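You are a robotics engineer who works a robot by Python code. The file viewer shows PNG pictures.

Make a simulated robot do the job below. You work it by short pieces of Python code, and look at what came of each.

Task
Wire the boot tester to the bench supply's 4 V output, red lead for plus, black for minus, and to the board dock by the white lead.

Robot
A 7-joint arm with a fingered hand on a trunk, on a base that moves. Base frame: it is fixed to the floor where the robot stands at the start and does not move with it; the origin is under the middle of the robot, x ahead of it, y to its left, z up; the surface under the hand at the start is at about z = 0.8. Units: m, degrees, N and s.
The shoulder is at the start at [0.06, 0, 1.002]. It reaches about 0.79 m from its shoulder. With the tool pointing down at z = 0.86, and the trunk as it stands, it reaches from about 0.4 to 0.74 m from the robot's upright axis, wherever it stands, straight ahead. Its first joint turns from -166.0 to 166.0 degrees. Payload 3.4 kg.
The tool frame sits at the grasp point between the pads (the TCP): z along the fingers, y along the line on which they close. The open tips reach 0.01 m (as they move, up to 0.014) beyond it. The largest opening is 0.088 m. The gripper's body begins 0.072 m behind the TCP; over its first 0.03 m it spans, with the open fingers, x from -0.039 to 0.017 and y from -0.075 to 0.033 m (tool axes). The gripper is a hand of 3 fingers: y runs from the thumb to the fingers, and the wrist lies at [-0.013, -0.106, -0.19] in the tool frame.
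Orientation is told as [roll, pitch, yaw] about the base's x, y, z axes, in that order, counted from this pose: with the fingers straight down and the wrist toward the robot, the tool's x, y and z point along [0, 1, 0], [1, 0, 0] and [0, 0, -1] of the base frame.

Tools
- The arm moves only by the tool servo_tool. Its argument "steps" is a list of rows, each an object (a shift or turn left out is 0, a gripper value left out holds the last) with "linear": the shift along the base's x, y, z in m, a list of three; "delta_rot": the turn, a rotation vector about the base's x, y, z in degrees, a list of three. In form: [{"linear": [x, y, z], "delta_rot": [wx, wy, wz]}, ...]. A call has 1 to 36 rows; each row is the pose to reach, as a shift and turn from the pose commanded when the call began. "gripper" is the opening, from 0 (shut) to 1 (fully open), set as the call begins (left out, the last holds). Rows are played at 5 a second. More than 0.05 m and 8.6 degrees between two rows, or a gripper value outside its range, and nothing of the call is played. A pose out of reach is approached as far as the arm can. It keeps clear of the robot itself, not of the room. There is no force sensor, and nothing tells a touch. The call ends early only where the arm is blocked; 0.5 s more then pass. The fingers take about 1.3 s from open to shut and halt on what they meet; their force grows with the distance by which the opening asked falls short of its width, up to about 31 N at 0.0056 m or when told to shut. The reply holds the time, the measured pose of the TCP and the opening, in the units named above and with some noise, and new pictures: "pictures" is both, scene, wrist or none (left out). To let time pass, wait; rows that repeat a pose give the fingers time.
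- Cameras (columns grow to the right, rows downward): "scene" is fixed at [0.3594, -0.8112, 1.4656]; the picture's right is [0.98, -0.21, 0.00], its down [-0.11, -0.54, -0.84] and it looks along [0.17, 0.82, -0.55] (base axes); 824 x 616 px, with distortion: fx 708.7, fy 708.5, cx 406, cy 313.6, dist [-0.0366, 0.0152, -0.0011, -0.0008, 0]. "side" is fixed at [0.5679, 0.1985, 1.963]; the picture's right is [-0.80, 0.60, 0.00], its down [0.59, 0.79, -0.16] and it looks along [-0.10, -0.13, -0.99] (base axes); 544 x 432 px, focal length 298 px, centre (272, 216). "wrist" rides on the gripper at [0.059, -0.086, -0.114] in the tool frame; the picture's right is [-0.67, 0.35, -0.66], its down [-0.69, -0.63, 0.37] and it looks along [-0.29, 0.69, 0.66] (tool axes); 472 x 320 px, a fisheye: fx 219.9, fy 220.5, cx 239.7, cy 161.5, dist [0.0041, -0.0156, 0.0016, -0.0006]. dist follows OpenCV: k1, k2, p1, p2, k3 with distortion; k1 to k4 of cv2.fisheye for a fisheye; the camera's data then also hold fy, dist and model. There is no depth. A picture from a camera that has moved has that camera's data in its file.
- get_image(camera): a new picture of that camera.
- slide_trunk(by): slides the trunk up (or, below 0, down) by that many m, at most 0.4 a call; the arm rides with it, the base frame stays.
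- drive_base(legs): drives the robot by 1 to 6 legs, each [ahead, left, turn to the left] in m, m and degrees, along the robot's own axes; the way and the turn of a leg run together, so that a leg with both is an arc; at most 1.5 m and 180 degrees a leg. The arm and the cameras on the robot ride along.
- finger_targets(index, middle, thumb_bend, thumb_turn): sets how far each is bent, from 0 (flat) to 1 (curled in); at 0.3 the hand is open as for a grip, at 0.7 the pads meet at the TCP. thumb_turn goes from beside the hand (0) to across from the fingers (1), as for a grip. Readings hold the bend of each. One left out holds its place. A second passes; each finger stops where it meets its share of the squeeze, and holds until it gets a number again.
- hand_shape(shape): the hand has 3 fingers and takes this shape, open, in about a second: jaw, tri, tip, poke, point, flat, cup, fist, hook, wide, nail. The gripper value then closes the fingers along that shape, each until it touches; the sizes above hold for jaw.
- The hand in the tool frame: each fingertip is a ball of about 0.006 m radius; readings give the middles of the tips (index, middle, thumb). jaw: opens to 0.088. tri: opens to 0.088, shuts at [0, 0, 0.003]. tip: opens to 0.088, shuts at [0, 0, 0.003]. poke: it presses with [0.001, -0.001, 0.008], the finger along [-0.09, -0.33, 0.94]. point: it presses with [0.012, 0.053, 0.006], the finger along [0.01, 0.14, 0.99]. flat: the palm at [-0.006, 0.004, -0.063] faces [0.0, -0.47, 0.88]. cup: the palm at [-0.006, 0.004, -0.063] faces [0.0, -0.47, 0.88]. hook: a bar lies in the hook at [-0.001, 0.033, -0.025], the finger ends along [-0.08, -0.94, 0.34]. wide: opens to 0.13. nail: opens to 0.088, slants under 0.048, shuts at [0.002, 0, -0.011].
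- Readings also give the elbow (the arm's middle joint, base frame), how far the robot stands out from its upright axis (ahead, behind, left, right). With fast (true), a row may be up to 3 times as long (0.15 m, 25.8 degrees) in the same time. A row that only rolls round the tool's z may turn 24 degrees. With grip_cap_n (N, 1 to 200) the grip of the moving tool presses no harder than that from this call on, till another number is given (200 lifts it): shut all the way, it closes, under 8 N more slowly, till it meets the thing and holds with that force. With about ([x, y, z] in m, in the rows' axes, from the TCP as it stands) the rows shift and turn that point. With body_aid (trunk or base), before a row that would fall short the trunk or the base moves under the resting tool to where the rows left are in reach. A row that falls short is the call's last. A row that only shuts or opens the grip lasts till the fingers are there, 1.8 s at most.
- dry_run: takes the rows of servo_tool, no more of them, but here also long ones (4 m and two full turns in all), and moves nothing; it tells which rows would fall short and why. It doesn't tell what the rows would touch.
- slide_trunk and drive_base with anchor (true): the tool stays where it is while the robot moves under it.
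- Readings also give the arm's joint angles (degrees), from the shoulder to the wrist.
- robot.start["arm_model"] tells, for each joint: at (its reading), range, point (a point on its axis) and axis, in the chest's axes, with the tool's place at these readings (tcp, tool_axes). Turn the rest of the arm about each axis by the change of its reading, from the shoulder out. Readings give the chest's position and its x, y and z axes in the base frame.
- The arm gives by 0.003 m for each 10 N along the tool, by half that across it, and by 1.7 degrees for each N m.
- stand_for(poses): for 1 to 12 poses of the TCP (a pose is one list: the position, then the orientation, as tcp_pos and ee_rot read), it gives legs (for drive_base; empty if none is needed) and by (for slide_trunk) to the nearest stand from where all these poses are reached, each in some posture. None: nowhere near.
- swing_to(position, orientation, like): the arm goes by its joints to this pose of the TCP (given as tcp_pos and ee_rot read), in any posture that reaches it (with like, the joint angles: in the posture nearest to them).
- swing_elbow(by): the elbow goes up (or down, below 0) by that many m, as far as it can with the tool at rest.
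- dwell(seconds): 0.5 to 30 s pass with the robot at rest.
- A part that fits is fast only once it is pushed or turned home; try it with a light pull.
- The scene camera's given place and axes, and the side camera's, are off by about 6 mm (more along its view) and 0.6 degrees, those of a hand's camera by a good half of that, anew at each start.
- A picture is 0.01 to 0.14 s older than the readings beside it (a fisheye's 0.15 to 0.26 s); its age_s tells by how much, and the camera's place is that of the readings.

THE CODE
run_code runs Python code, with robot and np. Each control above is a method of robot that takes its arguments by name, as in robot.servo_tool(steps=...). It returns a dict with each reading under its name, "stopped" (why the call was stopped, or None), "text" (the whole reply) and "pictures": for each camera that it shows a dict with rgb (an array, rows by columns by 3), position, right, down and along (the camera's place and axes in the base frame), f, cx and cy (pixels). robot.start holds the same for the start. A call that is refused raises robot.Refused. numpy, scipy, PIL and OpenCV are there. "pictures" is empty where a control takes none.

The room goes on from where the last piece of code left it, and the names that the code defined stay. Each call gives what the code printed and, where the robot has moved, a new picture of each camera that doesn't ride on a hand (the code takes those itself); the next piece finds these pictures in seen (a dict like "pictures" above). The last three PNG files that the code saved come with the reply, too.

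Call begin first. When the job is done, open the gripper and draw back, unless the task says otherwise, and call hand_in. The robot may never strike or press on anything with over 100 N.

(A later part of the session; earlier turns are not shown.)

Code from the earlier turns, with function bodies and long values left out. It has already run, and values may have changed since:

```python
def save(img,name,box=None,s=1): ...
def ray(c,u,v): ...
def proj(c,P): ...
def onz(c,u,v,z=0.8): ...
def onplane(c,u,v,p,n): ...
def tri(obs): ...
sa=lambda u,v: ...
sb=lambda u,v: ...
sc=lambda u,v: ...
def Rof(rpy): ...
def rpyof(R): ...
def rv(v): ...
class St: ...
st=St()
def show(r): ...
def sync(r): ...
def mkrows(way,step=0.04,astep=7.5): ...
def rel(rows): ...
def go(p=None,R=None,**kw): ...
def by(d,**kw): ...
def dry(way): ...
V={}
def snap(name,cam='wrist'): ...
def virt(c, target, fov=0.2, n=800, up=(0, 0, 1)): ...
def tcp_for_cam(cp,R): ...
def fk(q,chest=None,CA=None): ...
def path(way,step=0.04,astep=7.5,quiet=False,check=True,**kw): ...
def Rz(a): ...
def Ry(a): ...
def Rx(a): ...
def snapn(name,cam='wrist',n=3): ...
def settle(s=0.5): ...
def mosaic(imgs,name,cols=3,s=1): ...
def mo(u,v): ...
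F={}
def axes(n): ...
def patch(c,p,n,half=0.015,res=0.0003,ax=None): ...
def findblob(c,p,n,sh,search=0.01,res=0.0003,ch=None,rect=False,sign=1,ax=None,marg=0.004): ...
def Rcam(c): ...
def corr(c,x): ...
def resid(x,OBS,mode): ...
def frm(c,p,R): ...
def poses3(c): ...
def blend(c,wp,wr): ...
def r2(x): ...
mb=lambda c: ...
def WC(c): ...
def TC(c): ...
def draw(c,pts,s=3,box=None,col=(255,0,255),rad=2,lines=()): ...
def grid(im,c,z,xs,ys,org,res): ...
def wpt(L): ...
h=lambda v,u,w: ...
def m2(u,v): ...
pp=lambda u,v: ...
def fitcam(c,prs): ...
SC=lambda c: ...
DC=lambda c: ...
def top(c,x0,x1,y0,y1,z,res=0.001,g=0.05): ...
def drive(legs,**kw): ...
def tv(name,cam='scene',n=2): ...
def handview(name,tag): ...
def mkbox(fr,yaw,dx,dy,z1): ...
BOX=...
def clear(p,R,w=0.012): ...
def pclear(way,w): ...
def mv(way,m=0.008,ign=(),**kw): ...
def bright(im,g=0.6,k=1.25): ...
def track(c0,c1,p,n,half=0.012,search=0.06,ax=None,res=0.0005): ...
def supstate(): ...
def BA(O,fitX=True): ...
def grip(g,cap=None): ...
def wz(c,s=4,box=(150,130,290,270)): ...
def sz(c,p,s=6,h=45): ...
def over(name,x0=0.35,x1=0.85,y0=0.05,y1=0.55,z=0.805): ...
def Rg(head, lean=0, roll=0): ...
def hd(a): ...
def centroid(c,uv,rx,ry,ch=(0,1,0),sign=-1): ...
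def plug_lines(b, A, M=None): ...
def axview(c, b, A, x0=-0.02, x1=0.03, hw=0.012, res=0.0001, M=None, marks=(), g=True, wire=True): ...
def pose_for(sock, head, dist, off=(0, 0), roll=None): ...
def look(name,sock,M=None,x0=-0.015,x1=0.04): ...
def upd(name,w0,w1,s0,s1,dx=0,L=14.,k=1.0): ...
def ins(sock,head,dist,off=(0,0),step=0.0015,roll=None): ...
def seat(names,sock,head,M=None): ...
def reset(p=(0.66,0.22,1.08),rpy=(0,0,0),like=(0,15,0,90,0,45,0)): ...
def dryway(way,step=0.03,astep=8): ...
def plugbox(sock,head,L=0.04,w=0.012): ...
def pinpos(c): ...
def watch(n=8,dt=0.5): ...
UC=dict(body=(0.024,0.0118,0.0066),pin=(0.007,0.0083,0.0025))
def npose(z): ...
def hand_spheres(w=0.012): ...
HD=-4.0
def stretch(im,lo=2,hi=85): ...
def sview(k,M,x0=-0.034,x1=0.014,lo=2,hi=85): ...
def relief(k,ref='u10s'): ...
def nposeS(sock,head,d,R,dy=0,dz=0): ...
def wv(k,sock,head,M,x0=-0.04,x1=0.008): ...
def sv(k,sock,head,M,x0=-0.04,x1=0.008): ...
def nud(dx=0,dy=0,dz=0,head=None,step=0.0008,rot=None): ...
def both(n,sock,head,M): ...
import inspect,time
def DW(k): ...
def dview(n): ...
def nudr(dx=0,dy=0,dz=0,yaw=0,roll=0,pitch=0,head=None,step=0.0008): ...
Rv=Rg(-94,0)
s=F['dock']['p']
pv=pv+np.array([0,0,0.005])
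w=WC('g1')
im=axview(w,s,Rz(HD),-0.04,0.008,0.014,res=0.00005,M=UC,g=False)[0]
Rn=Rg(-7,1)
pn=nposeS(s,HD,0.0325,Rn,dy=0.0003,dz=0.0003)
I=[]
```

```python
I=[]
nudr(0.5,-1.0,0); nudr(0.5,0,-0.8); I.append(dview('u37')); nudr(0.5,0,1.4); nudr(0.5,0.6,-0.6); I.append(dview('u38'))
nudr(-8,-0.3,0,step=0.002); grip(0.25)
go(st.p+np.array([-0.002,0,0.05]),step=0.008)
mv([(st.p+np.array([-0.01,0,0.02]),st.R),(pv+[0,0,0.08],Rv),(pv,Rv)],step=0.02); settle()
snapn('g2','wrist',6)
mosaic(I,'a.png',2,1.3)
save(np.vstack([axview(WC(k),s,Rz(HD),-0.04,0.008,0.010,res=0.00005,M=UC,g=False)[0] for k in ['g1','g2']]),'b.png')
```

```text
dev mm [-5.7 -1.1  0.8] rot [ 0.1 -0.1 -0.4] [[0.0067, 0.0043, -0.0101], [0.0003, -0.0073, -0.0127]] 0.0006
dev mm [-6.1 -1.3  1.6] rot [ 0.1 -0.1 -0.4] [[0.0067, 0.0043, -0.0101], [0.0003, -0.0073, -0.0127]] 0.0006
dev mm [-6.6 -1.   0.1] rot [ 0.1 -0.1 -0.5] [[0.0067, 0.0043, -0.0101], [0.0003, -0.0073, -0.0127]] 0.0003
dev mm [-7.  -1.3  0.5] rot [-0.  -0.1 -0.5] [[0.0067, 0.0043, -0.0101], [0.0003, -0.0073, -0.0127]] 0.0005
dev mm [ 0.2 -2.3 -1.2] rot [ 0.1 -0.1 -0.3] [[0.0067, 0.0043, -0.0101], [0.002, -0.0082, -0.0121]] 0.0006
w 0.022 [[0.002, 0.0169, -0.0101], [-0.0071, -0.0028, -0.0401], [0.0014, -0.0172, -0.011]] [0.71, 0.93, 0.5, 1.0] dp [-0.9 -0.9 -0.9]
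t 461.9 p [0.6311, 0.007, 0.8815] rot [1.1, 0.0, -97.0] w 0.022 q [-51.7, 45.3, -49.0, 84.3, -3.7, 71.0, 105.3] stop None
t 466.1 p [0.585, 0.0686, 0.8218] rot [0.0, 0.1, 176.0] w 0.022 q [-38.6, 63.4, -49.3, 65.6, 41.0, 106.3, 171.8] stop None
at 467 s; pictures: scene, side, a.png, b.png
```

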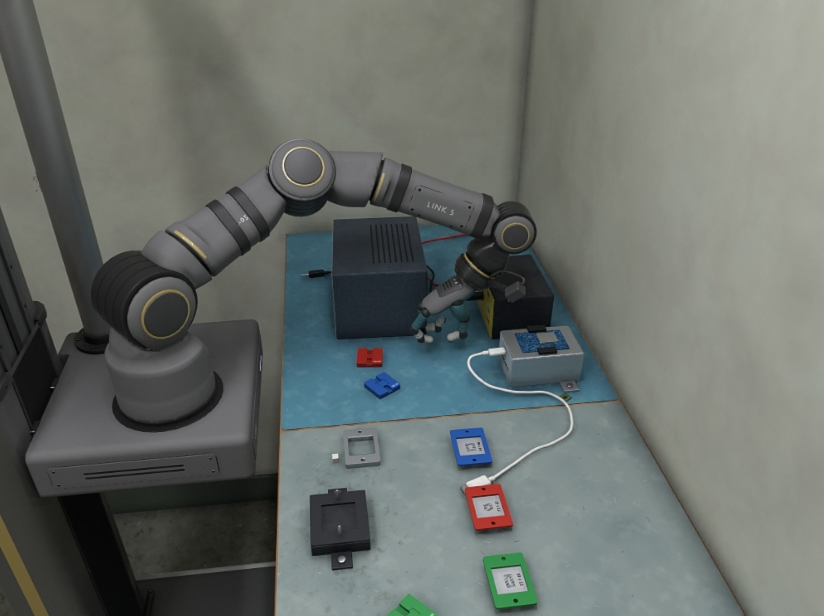

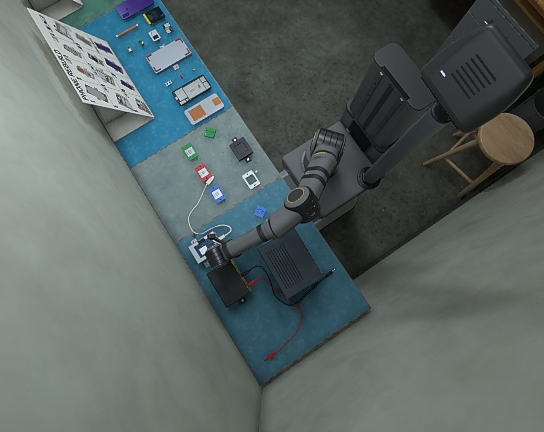

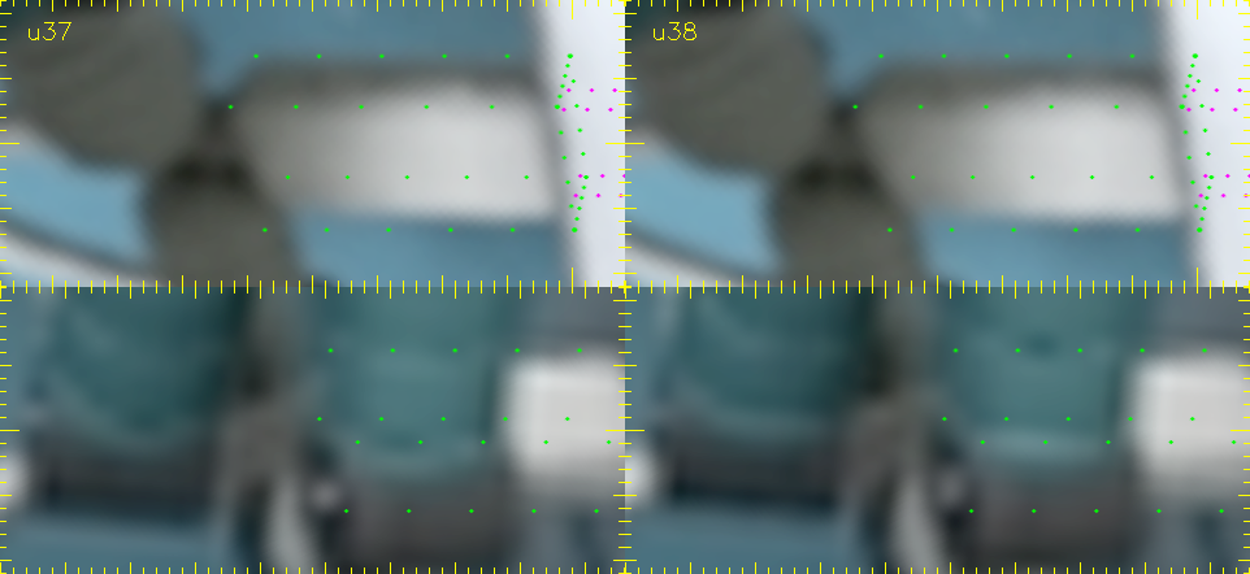

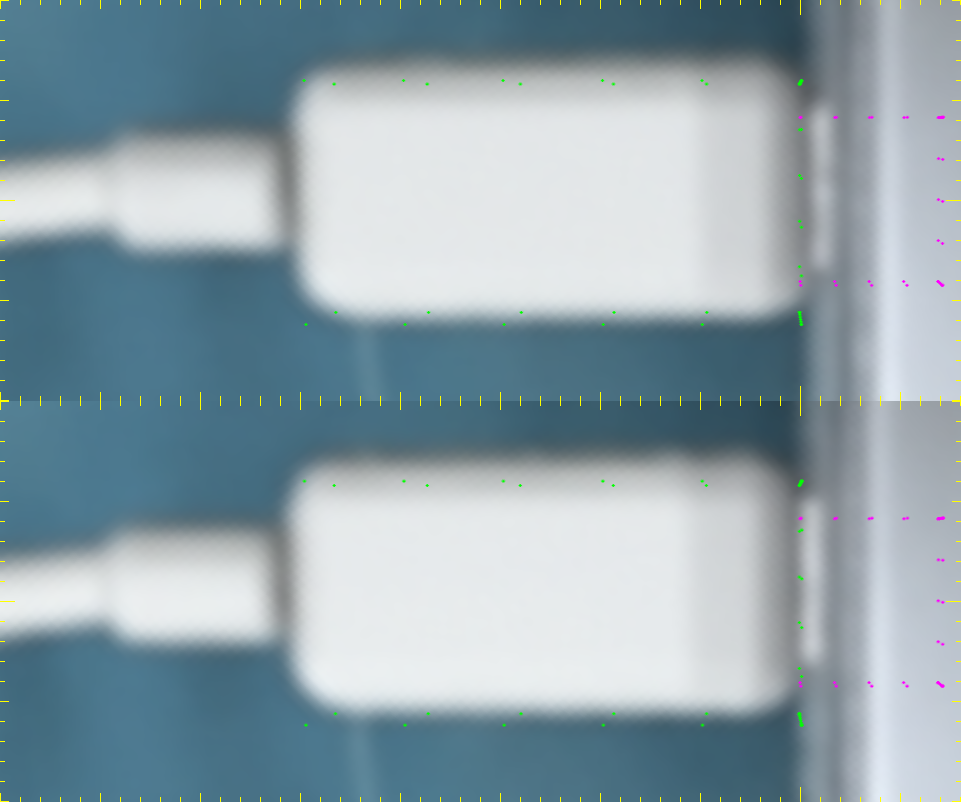

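```python
BOX['usbC']=mkbox(*(lambda o:(o,HD,[0.036,0.014,0.008]))(F['dock']['p']+Rz(HD)@np.array([-0.036,-0.007,-0.004]))) if False else dict(o=F['dock']['p']+Rz(HD)@np.array([-0.036,-0.007,-0.004]),R=Rz(HD),s=np.array([0.036,0.014,0.008]))
mv([(pv+[0,0,0.12],Rv),([0.60,-0.03,0.97],Rg(-4))],step=0.03)
mv([([0.60,-0.08,0.97],Rg(90)),([0.61,-0.12,0.95],Rg(170))],step=0.03)
mv([([0.615,-0.12,0.92],Rg(185)),([0.62,-0.122,0.85],Rg(185))],step=0.02); settle()
snapn('a1','wrist',6); snapn('a1s','scene',6)
save(V['a1']['rgb'],'a.png',None,2)
save(top(WC('a1'),0.53,0.63,-0.26,-0.16,0.806,res=0.000125,g=0.01),'b.png')
save(sz(SC('a1s'),[0.575,-0.208,0.805],10,40),'c.png')
```

```text
Traceback (most recent call last):
  File "code106", line 2, in <module>
    mv([(pv+[0,0,0.12],Rv),([0.60,-0.03,0.97],Rg(-4))],step=0.03)
    ~~^^^^^^^^^^^^^^^^^^^^^^^^^^^^^^^^^^^^^^^^^^^^^^^^^^^^^^^^^^^
  File "code17", line 35, in mv
    return path(way,**kw)
  File "code5", line 26, in path
    raise RuntimeError('DRY: '+t)
RuntimeError: DRY: would fall short: row 3, 4, 5 (row 3: joint 6, 7 at its end (1 is at the shoulder); short by 0.011 m and 0.0 degrees; another posture of the arm reaches the last pose; with body_aid the robot looks for a place from which the rows are in reach)
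fingertips at the last pose, as now bent (base frame): [[0.6, -0.047, 0.98], [0.592, -0.027, 1.01], [0.601, -0.012, 0.981]]
at 467 s; pictures: scene, side
```

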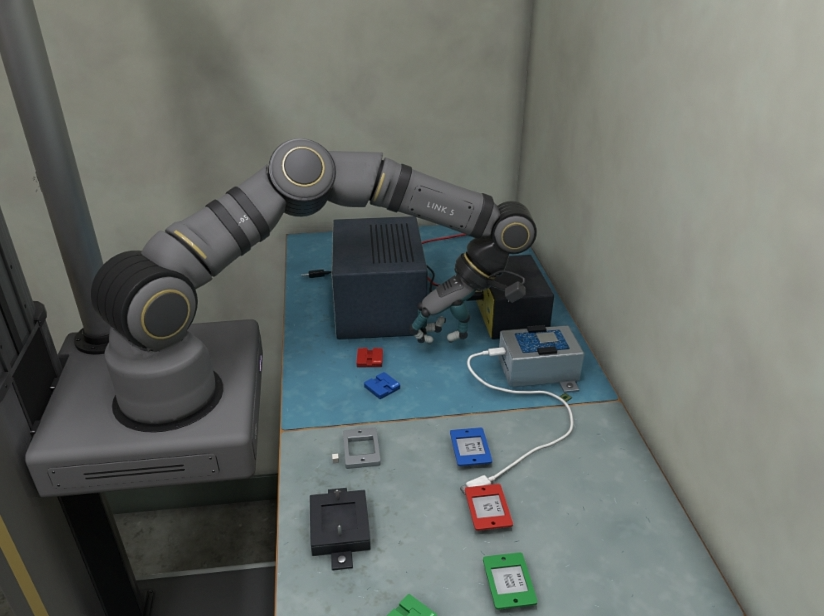

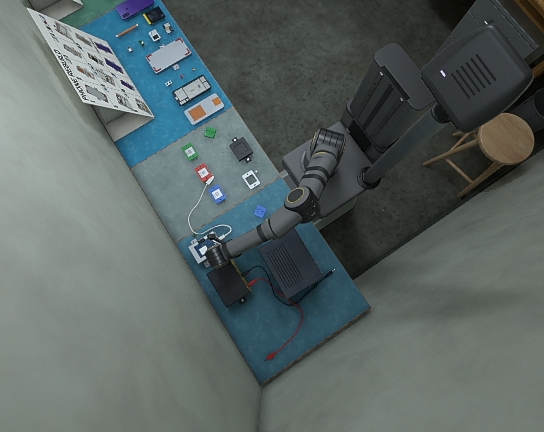

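```python
mv([(pv+[0,0,0.06],Rv),([0.60,0.03,0.92],Rg(-45)),([0.60,-0.03,0.95],Rg(-4))],step=0.03)
mv([([0.60,-0.08,0.96],Rg(90)),([0.61,-0.12,0.95],Rg(170))],step=0.03)
mv([([0.615,-0.12,0.92],Rg(185)),([0.62,-0.122,0.85],Rg(185))],step=0.02); settle()
snapn('a1','wrist',6); snapn('a1s','scene',6)
save(V['a1']['rgb'],'a.png',None,2)
save(top(WC('a1'),0.53,0.63,-0.26,-0.16,0.806,res=0.000125,g=0.01),'b.png')
save(sz(SC('a1s'),[0.575,-0.208,0.805],10,40),'c.png')
```

```text
t 471.0 p [0.6014, -0.0299, 0.9508] rot [0.0, 0.2, -94.1] w 0.022 q [-58.1, 32.5, -57.8, 92.4, -10.0, 72.4, 97.7] stop None
t 476.4 p [0.6106, -0.1215, 0.9513] rot [0.3, 0.0, 79.9] w 0.022 q [-114.9, -61.1, -99.6, 72.8, -23.4, 83.5, -80.4] stop None
t 479.0 p [0.6202, -0.1219, 0.8509] rot [0.1, 0.0, 94.9] w 0.022 q [-123.0, -73.6, -105.4, 66.9, -31.6, 85.8, -96.1] stop None
at 479 s; pictures: scene, side, a.png, b.png, c.png
```

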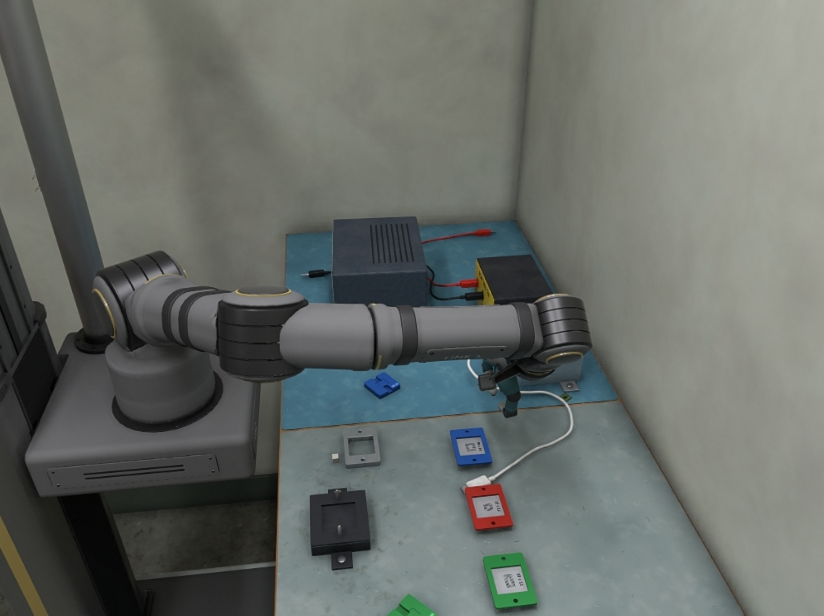

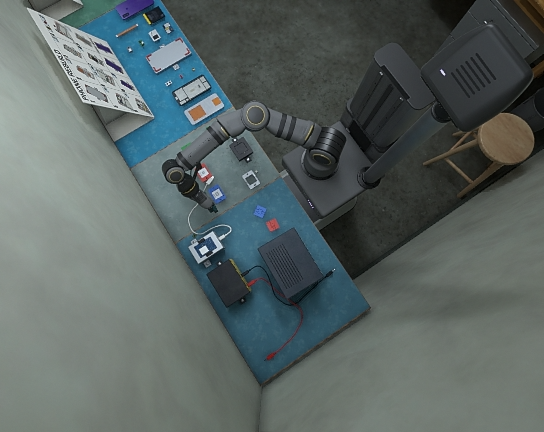

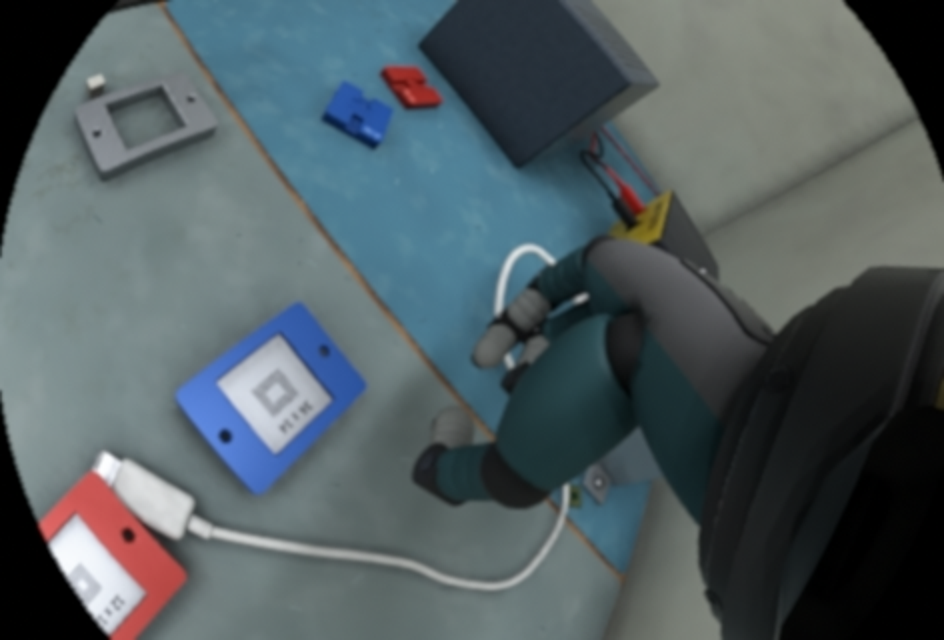

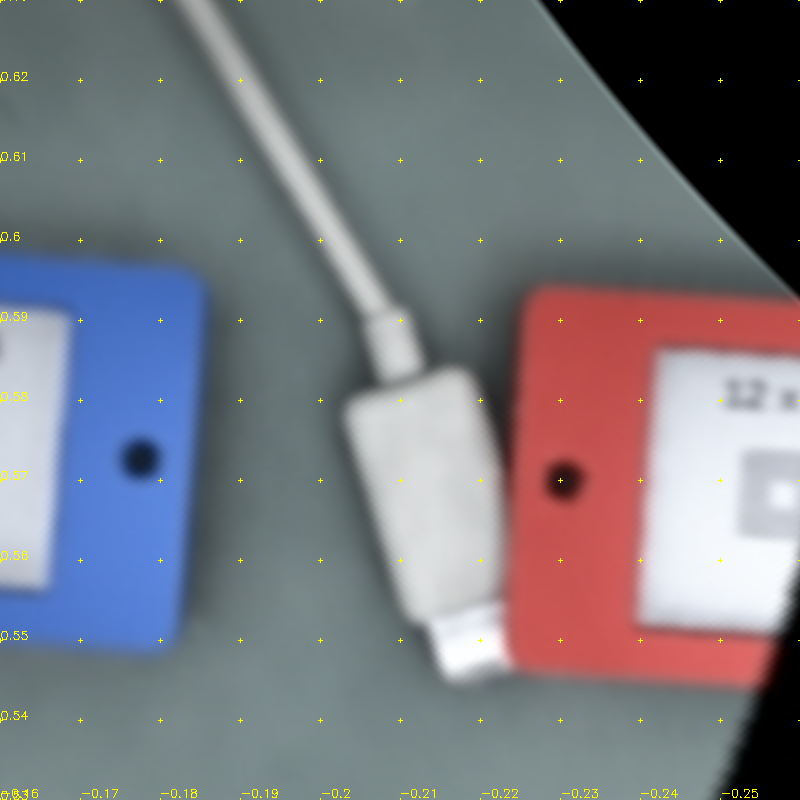

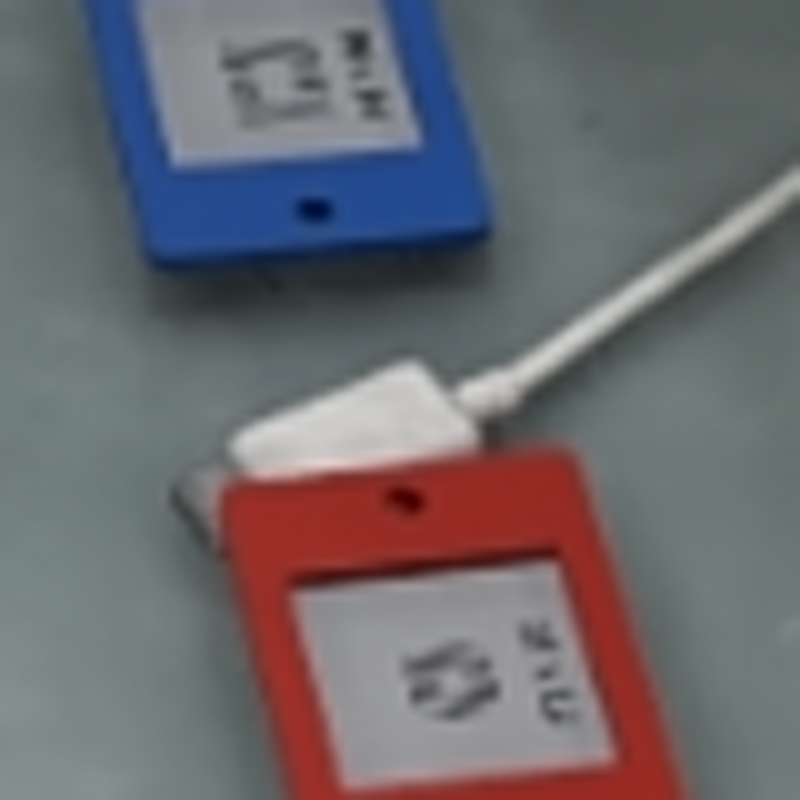

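```python
print(st.r['elbow'] if 'elbow' in st.r else [k for k in st.r])
c0=SC('S0'); c1=SC('a1s')
A_=sz(c0,[0.575,-0.23,0.805],7,50); B_=sz(c1,[0.575,-0.23,0.805],7,50)
save(np.hstack([A_,B_]),'a.png')
for P in [(0.57,-0.231,0.808),(0.57,-0.285,0.808),(0.573,-0.177,0.808)]: print(P,track(c0,c1,P,'z',half=0.008,search=0.01,res=0.0002))
```

```text
[0.3278, -0.2089, 1.0703]
(0.57, -0.231, 0.808) (array([-0.0004,  0.    , -0.    ]), 0.9190290570259094)
(0.57, -0.285, 0.808) (array([0.    , 0.0002, 0.    ]), 0.9320641160011292)
(0.573, -0.177, 0.808) (array([-0.0006, -0.0002, -0.    ]), 0.9879464507102966)
at 479 s; pictures: a.png
```

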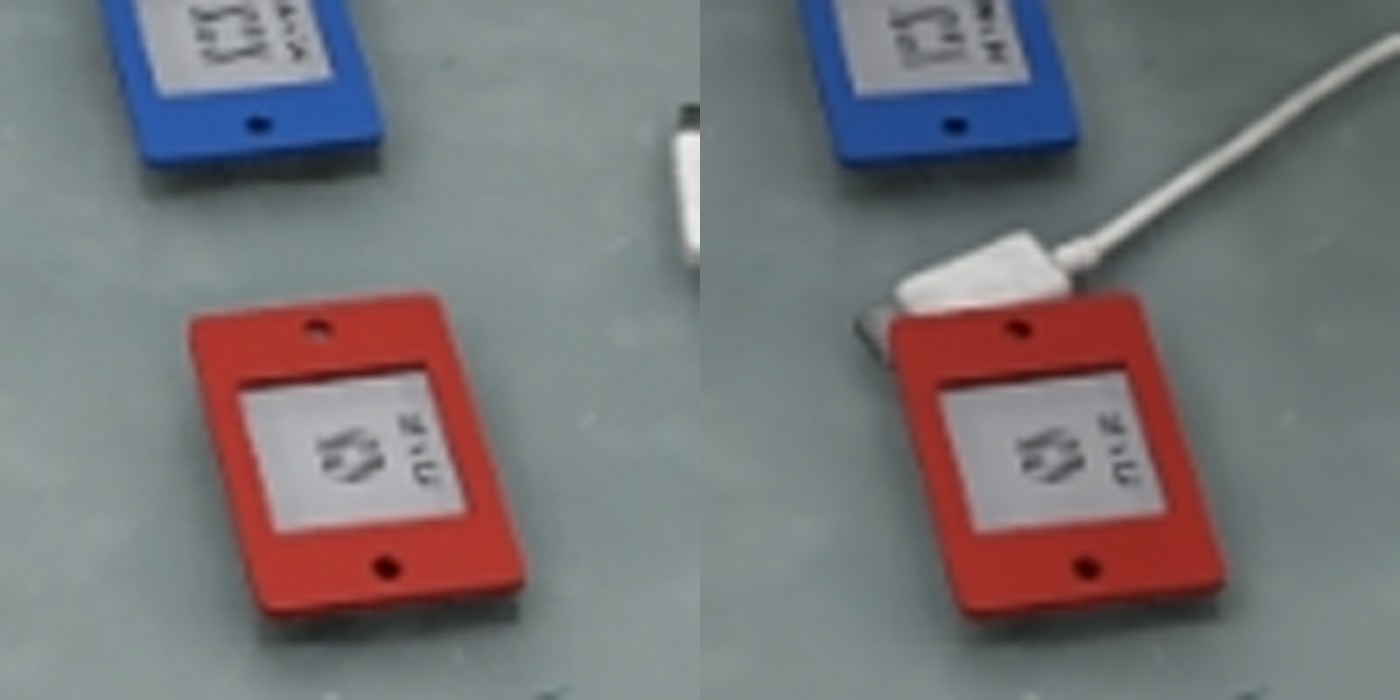

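```python
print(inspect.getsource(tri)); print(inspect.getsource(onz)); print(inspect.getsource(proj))
w=WC('a1'); c1=SC('a1s')
def spx(c,p,x,y,s=10,h=40):
    u,v=proj(c,p)[0].round().astype(int); return np.array([u-h+(x+0.5)/s-0.5,v-h+(y+0.5)/s-0.5])
def tpx(c,x,y,x1,y1,res,z): return proj(c,np.array([x1-y*res,y1-x*res,z]))[0]
for nm,a,b in [('redhole',(565,480),(403,501)),('bluehole',(140,459),(313,209)),('relief',(392,345),(488,395))]:
    print(nm,tri([w,c1],[tpx(w,*a,0.63,-0.16,0.000125,0.806),spx(c1,[0.575,-0.208,0.805],*b)]))
save(top(c1,0.48,0.80,-0.30,0.10,0.803,res=0.0004,g=0.02),'a.png')
```

```text
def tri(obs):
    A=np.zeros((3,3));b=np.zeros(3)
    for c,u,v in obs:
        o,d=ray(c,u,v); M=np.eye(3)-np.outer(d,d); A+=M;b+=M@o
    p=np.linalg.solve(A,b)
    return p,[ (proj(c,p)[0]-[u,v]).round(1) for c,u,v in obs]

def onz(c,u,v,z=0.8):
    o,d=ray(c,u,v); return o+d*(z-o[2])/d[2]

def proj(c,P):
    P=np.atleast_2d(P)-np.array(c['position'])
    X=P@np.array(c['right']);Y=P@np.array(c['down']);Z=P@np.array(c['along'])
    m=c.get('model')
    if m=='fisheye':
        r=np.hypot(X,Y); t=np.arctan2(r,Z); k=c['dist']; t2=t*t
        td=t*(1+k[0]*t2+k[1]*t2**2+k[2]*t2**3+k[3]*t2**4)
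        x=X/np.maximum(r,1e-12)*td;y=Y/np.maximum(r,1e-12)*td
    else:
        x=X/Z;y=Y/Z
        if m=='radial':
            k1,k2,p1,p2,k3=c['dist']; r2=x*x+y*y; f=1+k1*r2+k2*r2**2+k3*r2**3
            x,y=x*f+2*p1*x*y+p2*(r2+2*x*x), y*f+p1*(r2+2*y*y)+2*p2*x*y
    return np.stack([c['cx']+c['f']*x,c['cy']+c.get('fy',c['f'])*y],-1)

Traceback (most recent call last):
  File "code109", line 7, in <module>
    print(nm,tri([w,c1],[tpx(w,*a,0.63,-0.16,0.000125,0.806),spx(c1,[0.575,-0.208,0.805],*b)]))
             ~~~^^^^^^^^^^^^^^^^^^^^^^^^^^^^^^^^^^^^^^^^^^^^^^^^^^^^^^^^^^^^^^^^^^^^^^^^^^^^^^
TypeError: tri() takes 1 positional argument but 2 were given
at 479 s; pictures: none, as the robot has not moved
```

```python
for nm,a,b in [('redhole',(565,480),(403,501)),('bluehole',(140,459),(313,209)),('relief',(392,345),(488,395))]:
    print(nm,tri([(w,*tpx(w,*a,0.63,-0.16,0.000125,0.806)),(c1,*spx(c1,[0.575,-0.208,0.805],*b))]))
save(np.hstack([top(SC('u32s'),0.48,0.80,-0.30,0.10,0.803,res=0.0005,g=0.02)]),'a.png',None,1.5)
d=tv('d_1','side',4); save(top(d,0.48,0.80,-0.30,0.10,0.803,res=0.0005,g=0.02),'b.png')
```

```text
redhole (array([ 0.5694, -0.2298,  0.8118]), [array([-0.6, -1. ]), array([0.6, 0. ])])
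bluehole (array([ 0.5721, -0.1785,  0.8115]), [array([-0.3, -0.7]), array([0.4, 0.1])])
relief (array([ 0.5866, -0.2089,  0.8055]), [array([-0.2, -0.4]), array([ 0.2, -0. ])])
at 479 s; pictures: a.png, b.png
```

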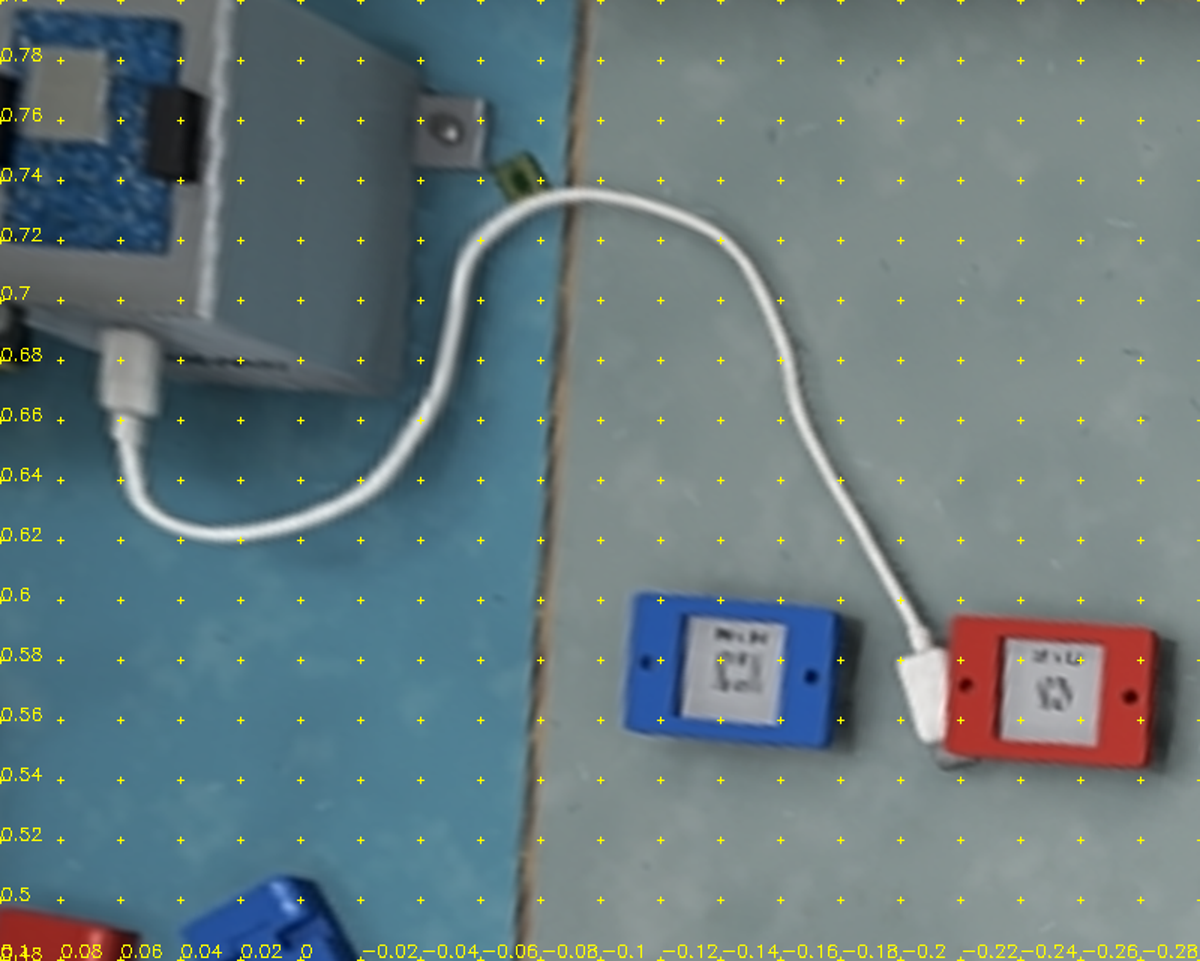

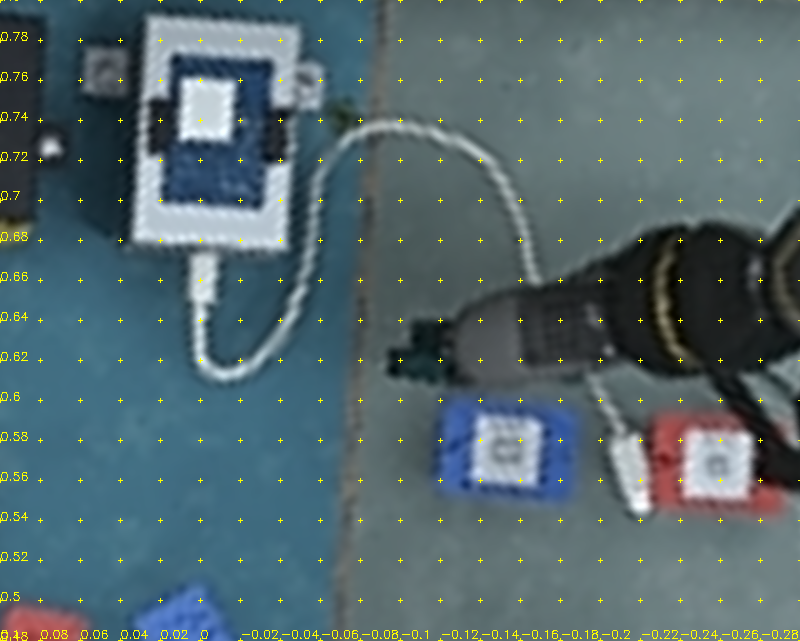

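```python
st.r=robot.hand_shape(shape='poke'); settle(); print(st.r['fingertips'],st.r['bend'])
tipt=np.array(st.r['fingertips'][0]); Rk=Rg(185)
def pk(x,y,z): return np.array([x,y,z+0.006])-Rk@tipt
mv([([0.60,-0.17,0.87],Rk),(pk(0.5680,-0.2140,0.835),Rk)],step=0.02)
go(pk(0.5680,-0.2140,0.816),Rk,step=0.005); settle()
snapn('a2','wrist',4); print(st.r['elbow'],np.array(st.r['tcp_pos'])-st.p)
w=WC('a2'); im=np.array(V['a2']['rgb']); 
save(wz(V['a2'],5,(150,120,320,280)),'a.png'); print(proj(w,[0.568,-0.214,0.808]),proj(w,[0.568,-0.214,0.822]))
save(top(w,0.53,0.63,-0.26,-0.16,0.808,res=0.000125,g=0.01),'b.png')
```

```text
[[0.0022, 0.0012, 0.0027], [-0.0079, -0.0034, -0.0407], [0.0043, -0.0021, -0.0336]] [0.71, 0.93, 1.0, 1.0]
t 483.3 p [0.5714, -0.2164, 0.8449] rot [0.1, -0.1, 94.9] w 0.0 q [-114.1, -72.0, -110.7, 63.5, -29.1, 92.3, -108.7] stop None
t 484.5 p [0.5704, -0.2154, 0.8246] rot [0.1, 0.0, 94.9] w 0.0 q [-114.1, -73.8, -111.5, 64.2, -30.3, 90.4, -109.3] stop None
[0.2952, -0.231, 1.0622] [ 0.0001 -0.0003 -0.0003]
[[212.5064 200.2584]] [[223.2428 195.6692]]
at 485 s; pictures: scene, side, a.png, b.png
```

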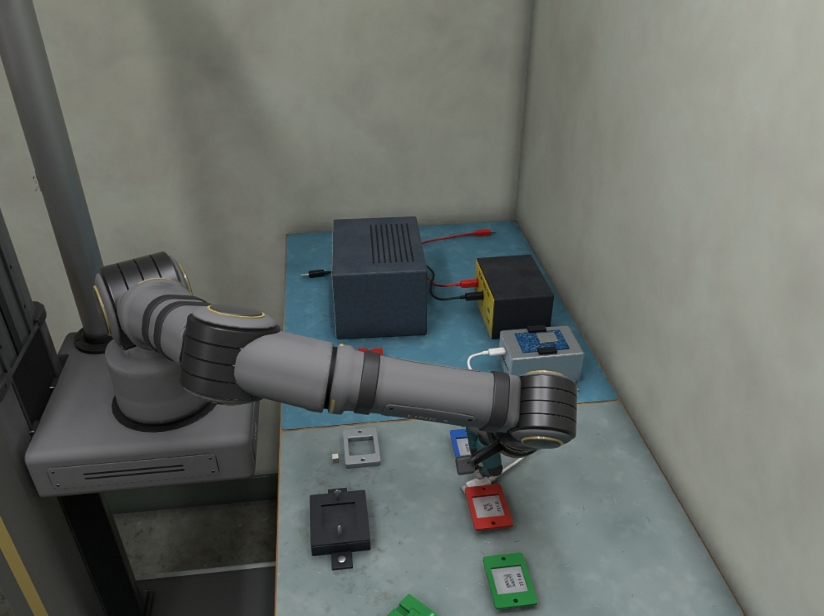

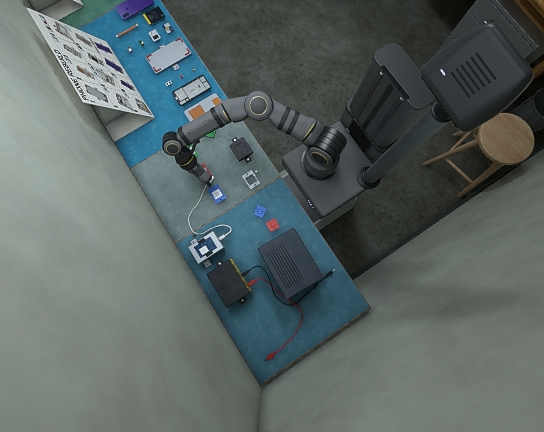

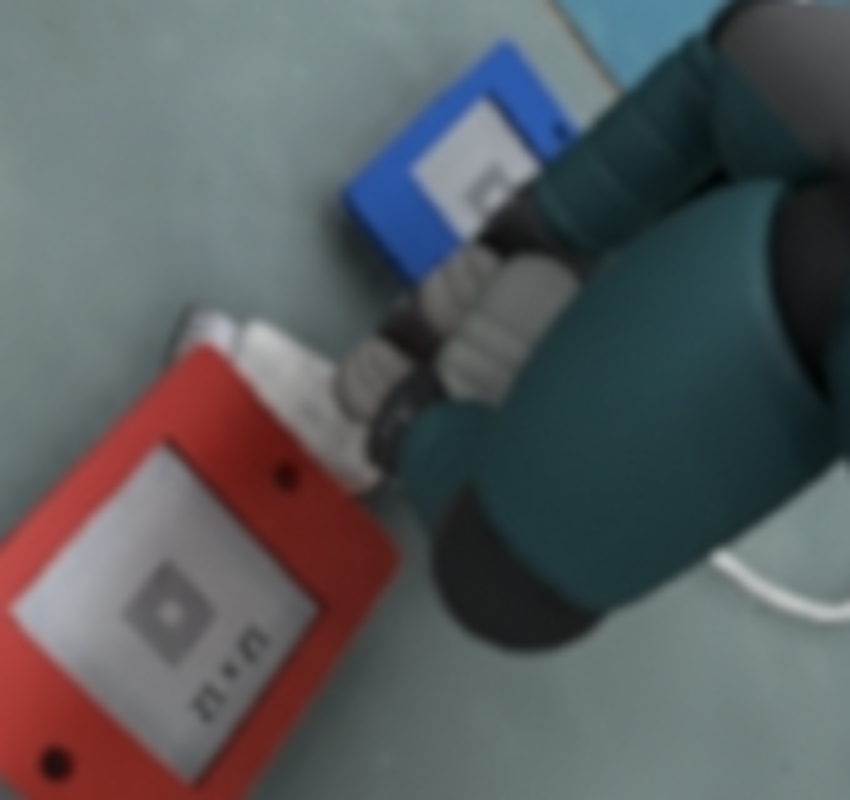

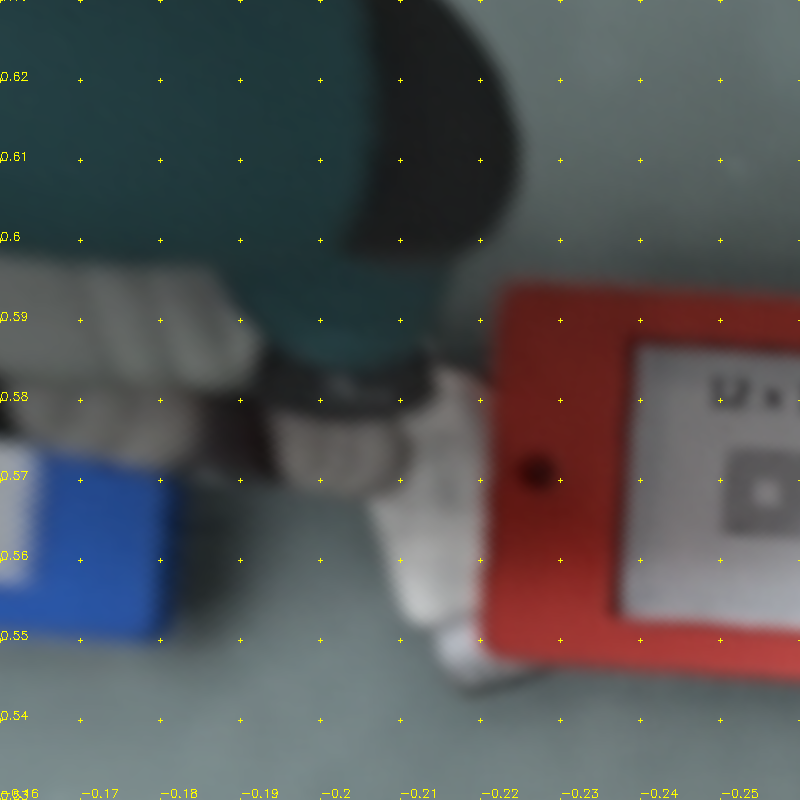

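```python
go(pk(0.5680,-0.2140,0.8062),Rk,step=0.002,quiet=True); settle(); print((np.array(st.r['tcp_pos'])-st.p)*1000,st.r['fingertips'][0])
go(pk(0.5650,-0.2065,0.8062),Rk,step=0.002,quiet=True); settle(); print((np.array(st.r['tcp_pos'])-st.p)*1000,st.r['fingertips'][0])
snapn('a3','wrist',4); w=WC('a3')
save(top(w,0.51,0.61,-0.26,-0.16,0.808,res=0.000125,g=0.01),'b.png')
```

```text
[-0.3962  0.2037  2.7   ] [0.0013, 0.0004, 0.0026]
[-0.6962 -0.6963  1.5   ] [0.0022, -0.0057, -0.0002]
at 490 s; pictures: scene, side, b.png
```

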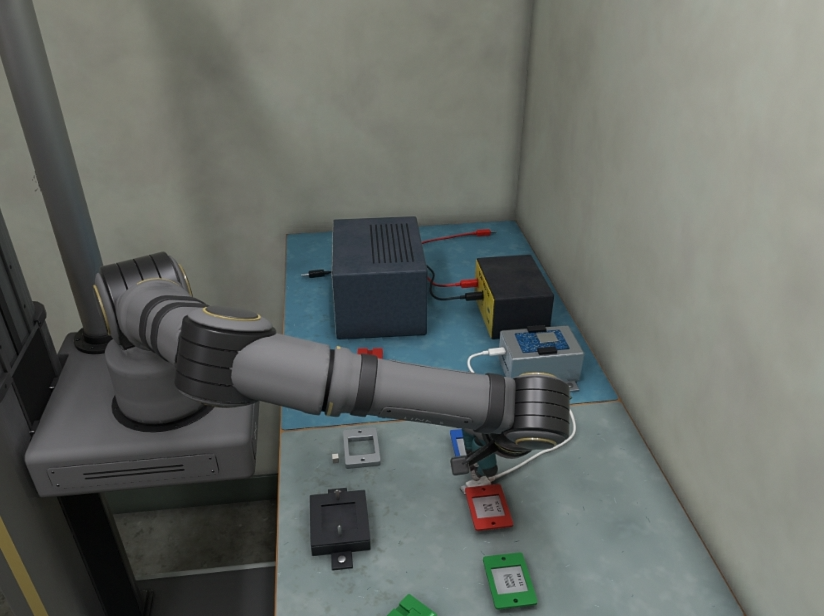

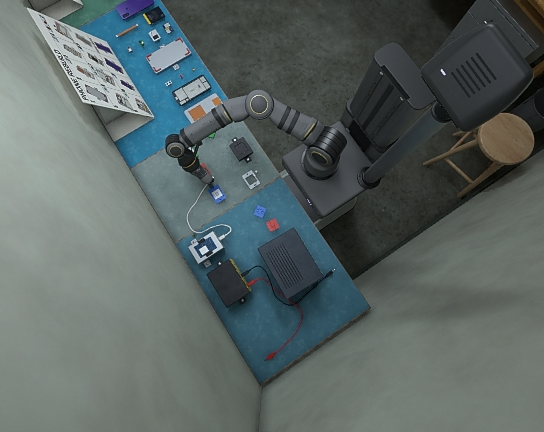

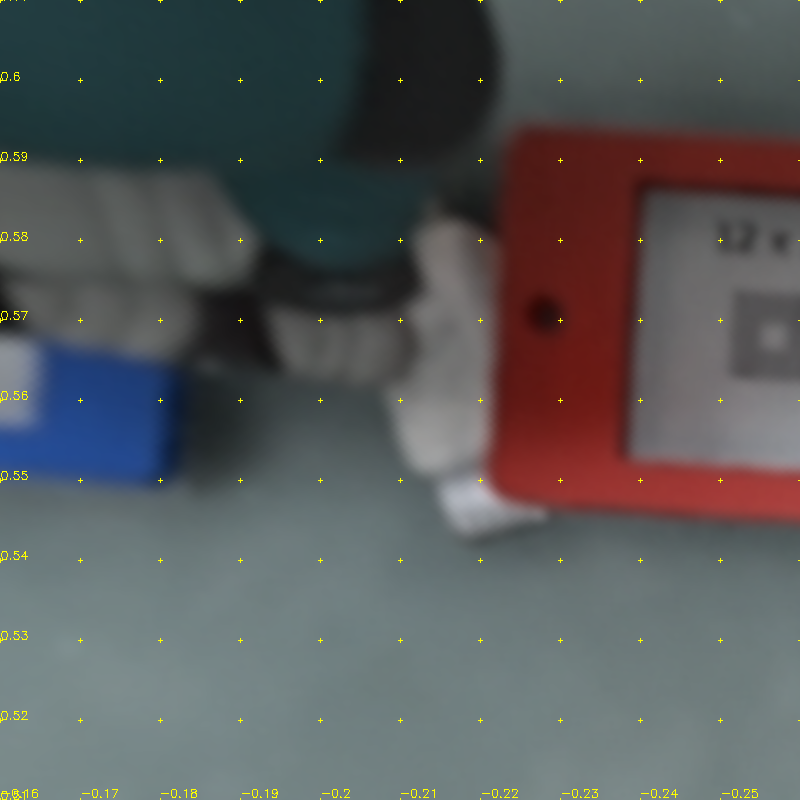

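```python
go(pk(0.5550,-0.2015,0.8058),Rk,step=0.002,quiet=True); settle(); print((np.array(st.r['tcp_pos'])-st.p)*1000,st.r['fingertips'][0])
snapn('a4','wrist',4); w=WC('a4')
save(top(w,0.51,0.61,-0.26,-0.16,0.808,res=0.000125,g=0.01),'b.png')
```

```text
[-0.6962  1.0037  0.1   ] [0.0025, 0.0007, 0.0025]
at 492 s; pictures: scene, side, b.png
```

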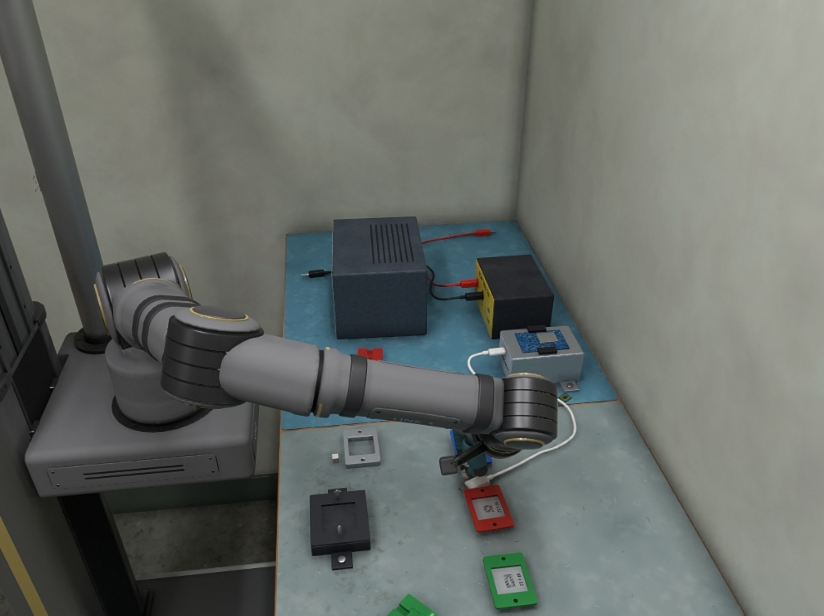

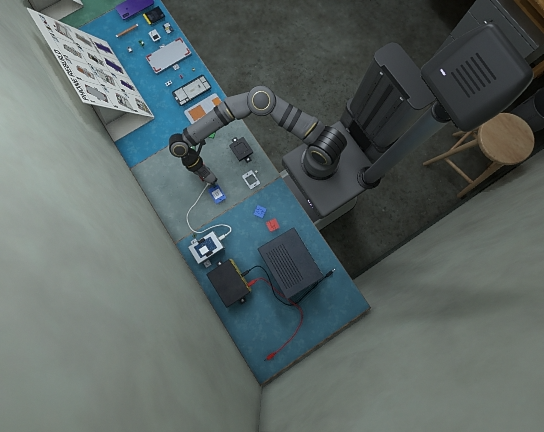

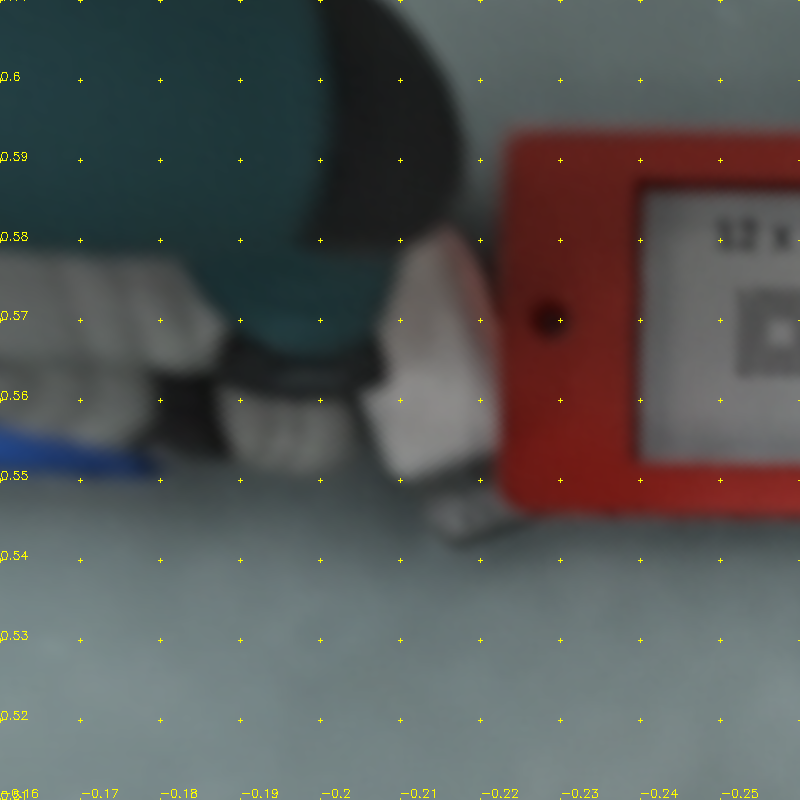

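```python
go(st.p+np.array([0,0.001,0.02]),Rk,step=0.005,quiet=True)
go(pk(0.606,-0.175,0.835),Rk,step=0.02,quiet=True); settle()
snapn('a5','wrist',5); w=WC('a5')
save(np.hstack([top(w,0.52,0.62,-0.25,-0.17,0.806,res=0.000125,g=0.01),top(w,0.52,0.62,-0.25,-0.17,0.812,res=0.000125,g=0.01)]),'b.png')
```

```text
at 495 s; pictures: scene, side, b.png
```

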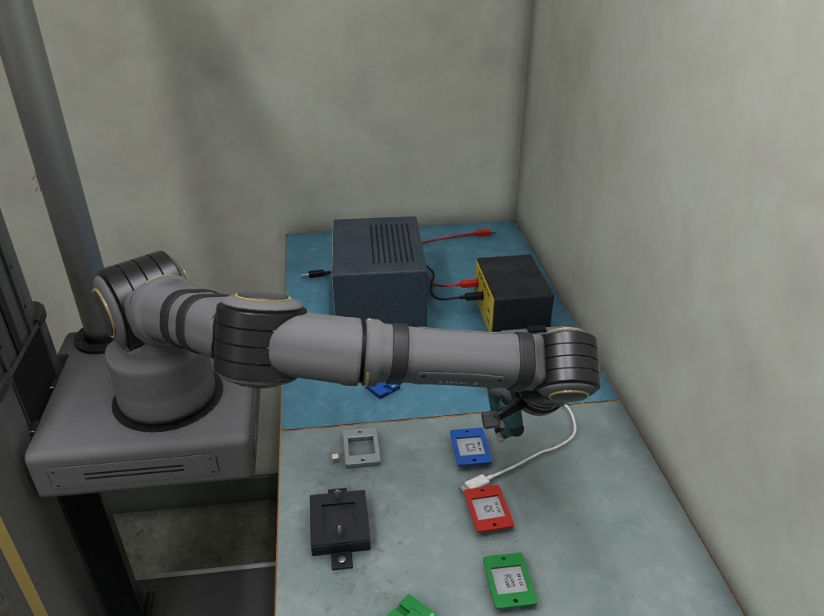

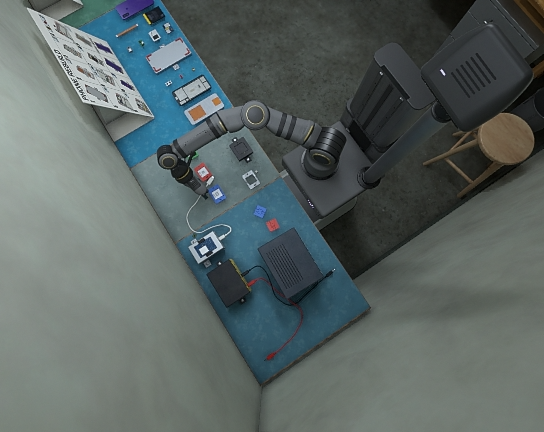

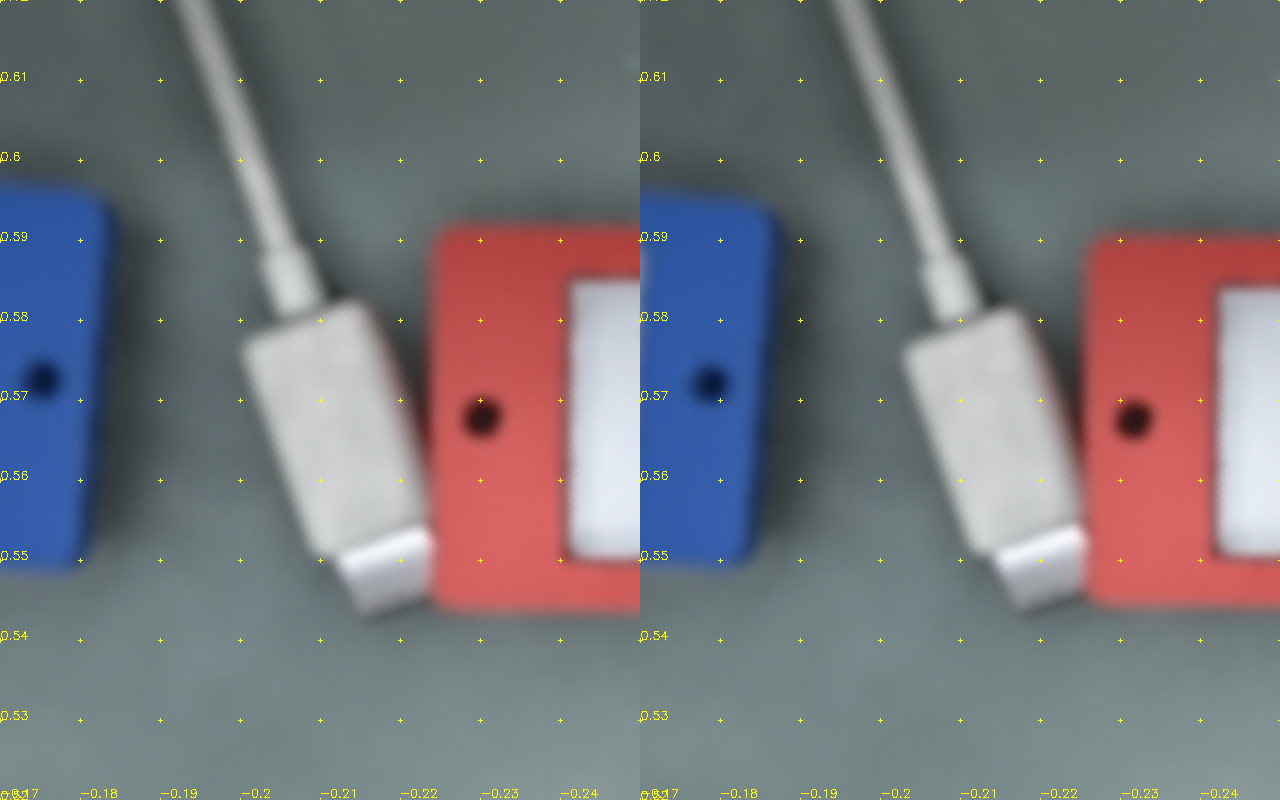

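```python
go(pk(0.598,-0.2145,0.825),Rk,step=0.01,quiet=True)
go(pk(0.598,-0.2145,0.8018),Rk,step=0.004,quiet=True); settle(); print((np.array(st.r['tcp_pos'])-st.p)*1000,st.r['fingertips'][0])
go(pk(0.588,-0.2140,0.8018),Rk,step=0.002,quiet=True)
go(pk(0.570,-0.2140,0.8018),Rk,step=0.002,quiet=True); settle(); print((np.array(st.r['tcp_pos'])-st.p)*1000,st.r['fingertips'][0])
snapn('a6','wrist',4); w=WC('a6')
save(top(w,0.50,0.60,-0.26,-0.16,0.806,res=0.000125,g=0.01),'b.png')
```

```text
[-1.5962 -0.3963 -0.5   ] [0.0019, 0.0001, 0.0034]
[-1.0962 -0.8963  0.4   ] [0.0012, 0.0, 0.0022]
at 503 s; pictures: scene, side, b.png
```

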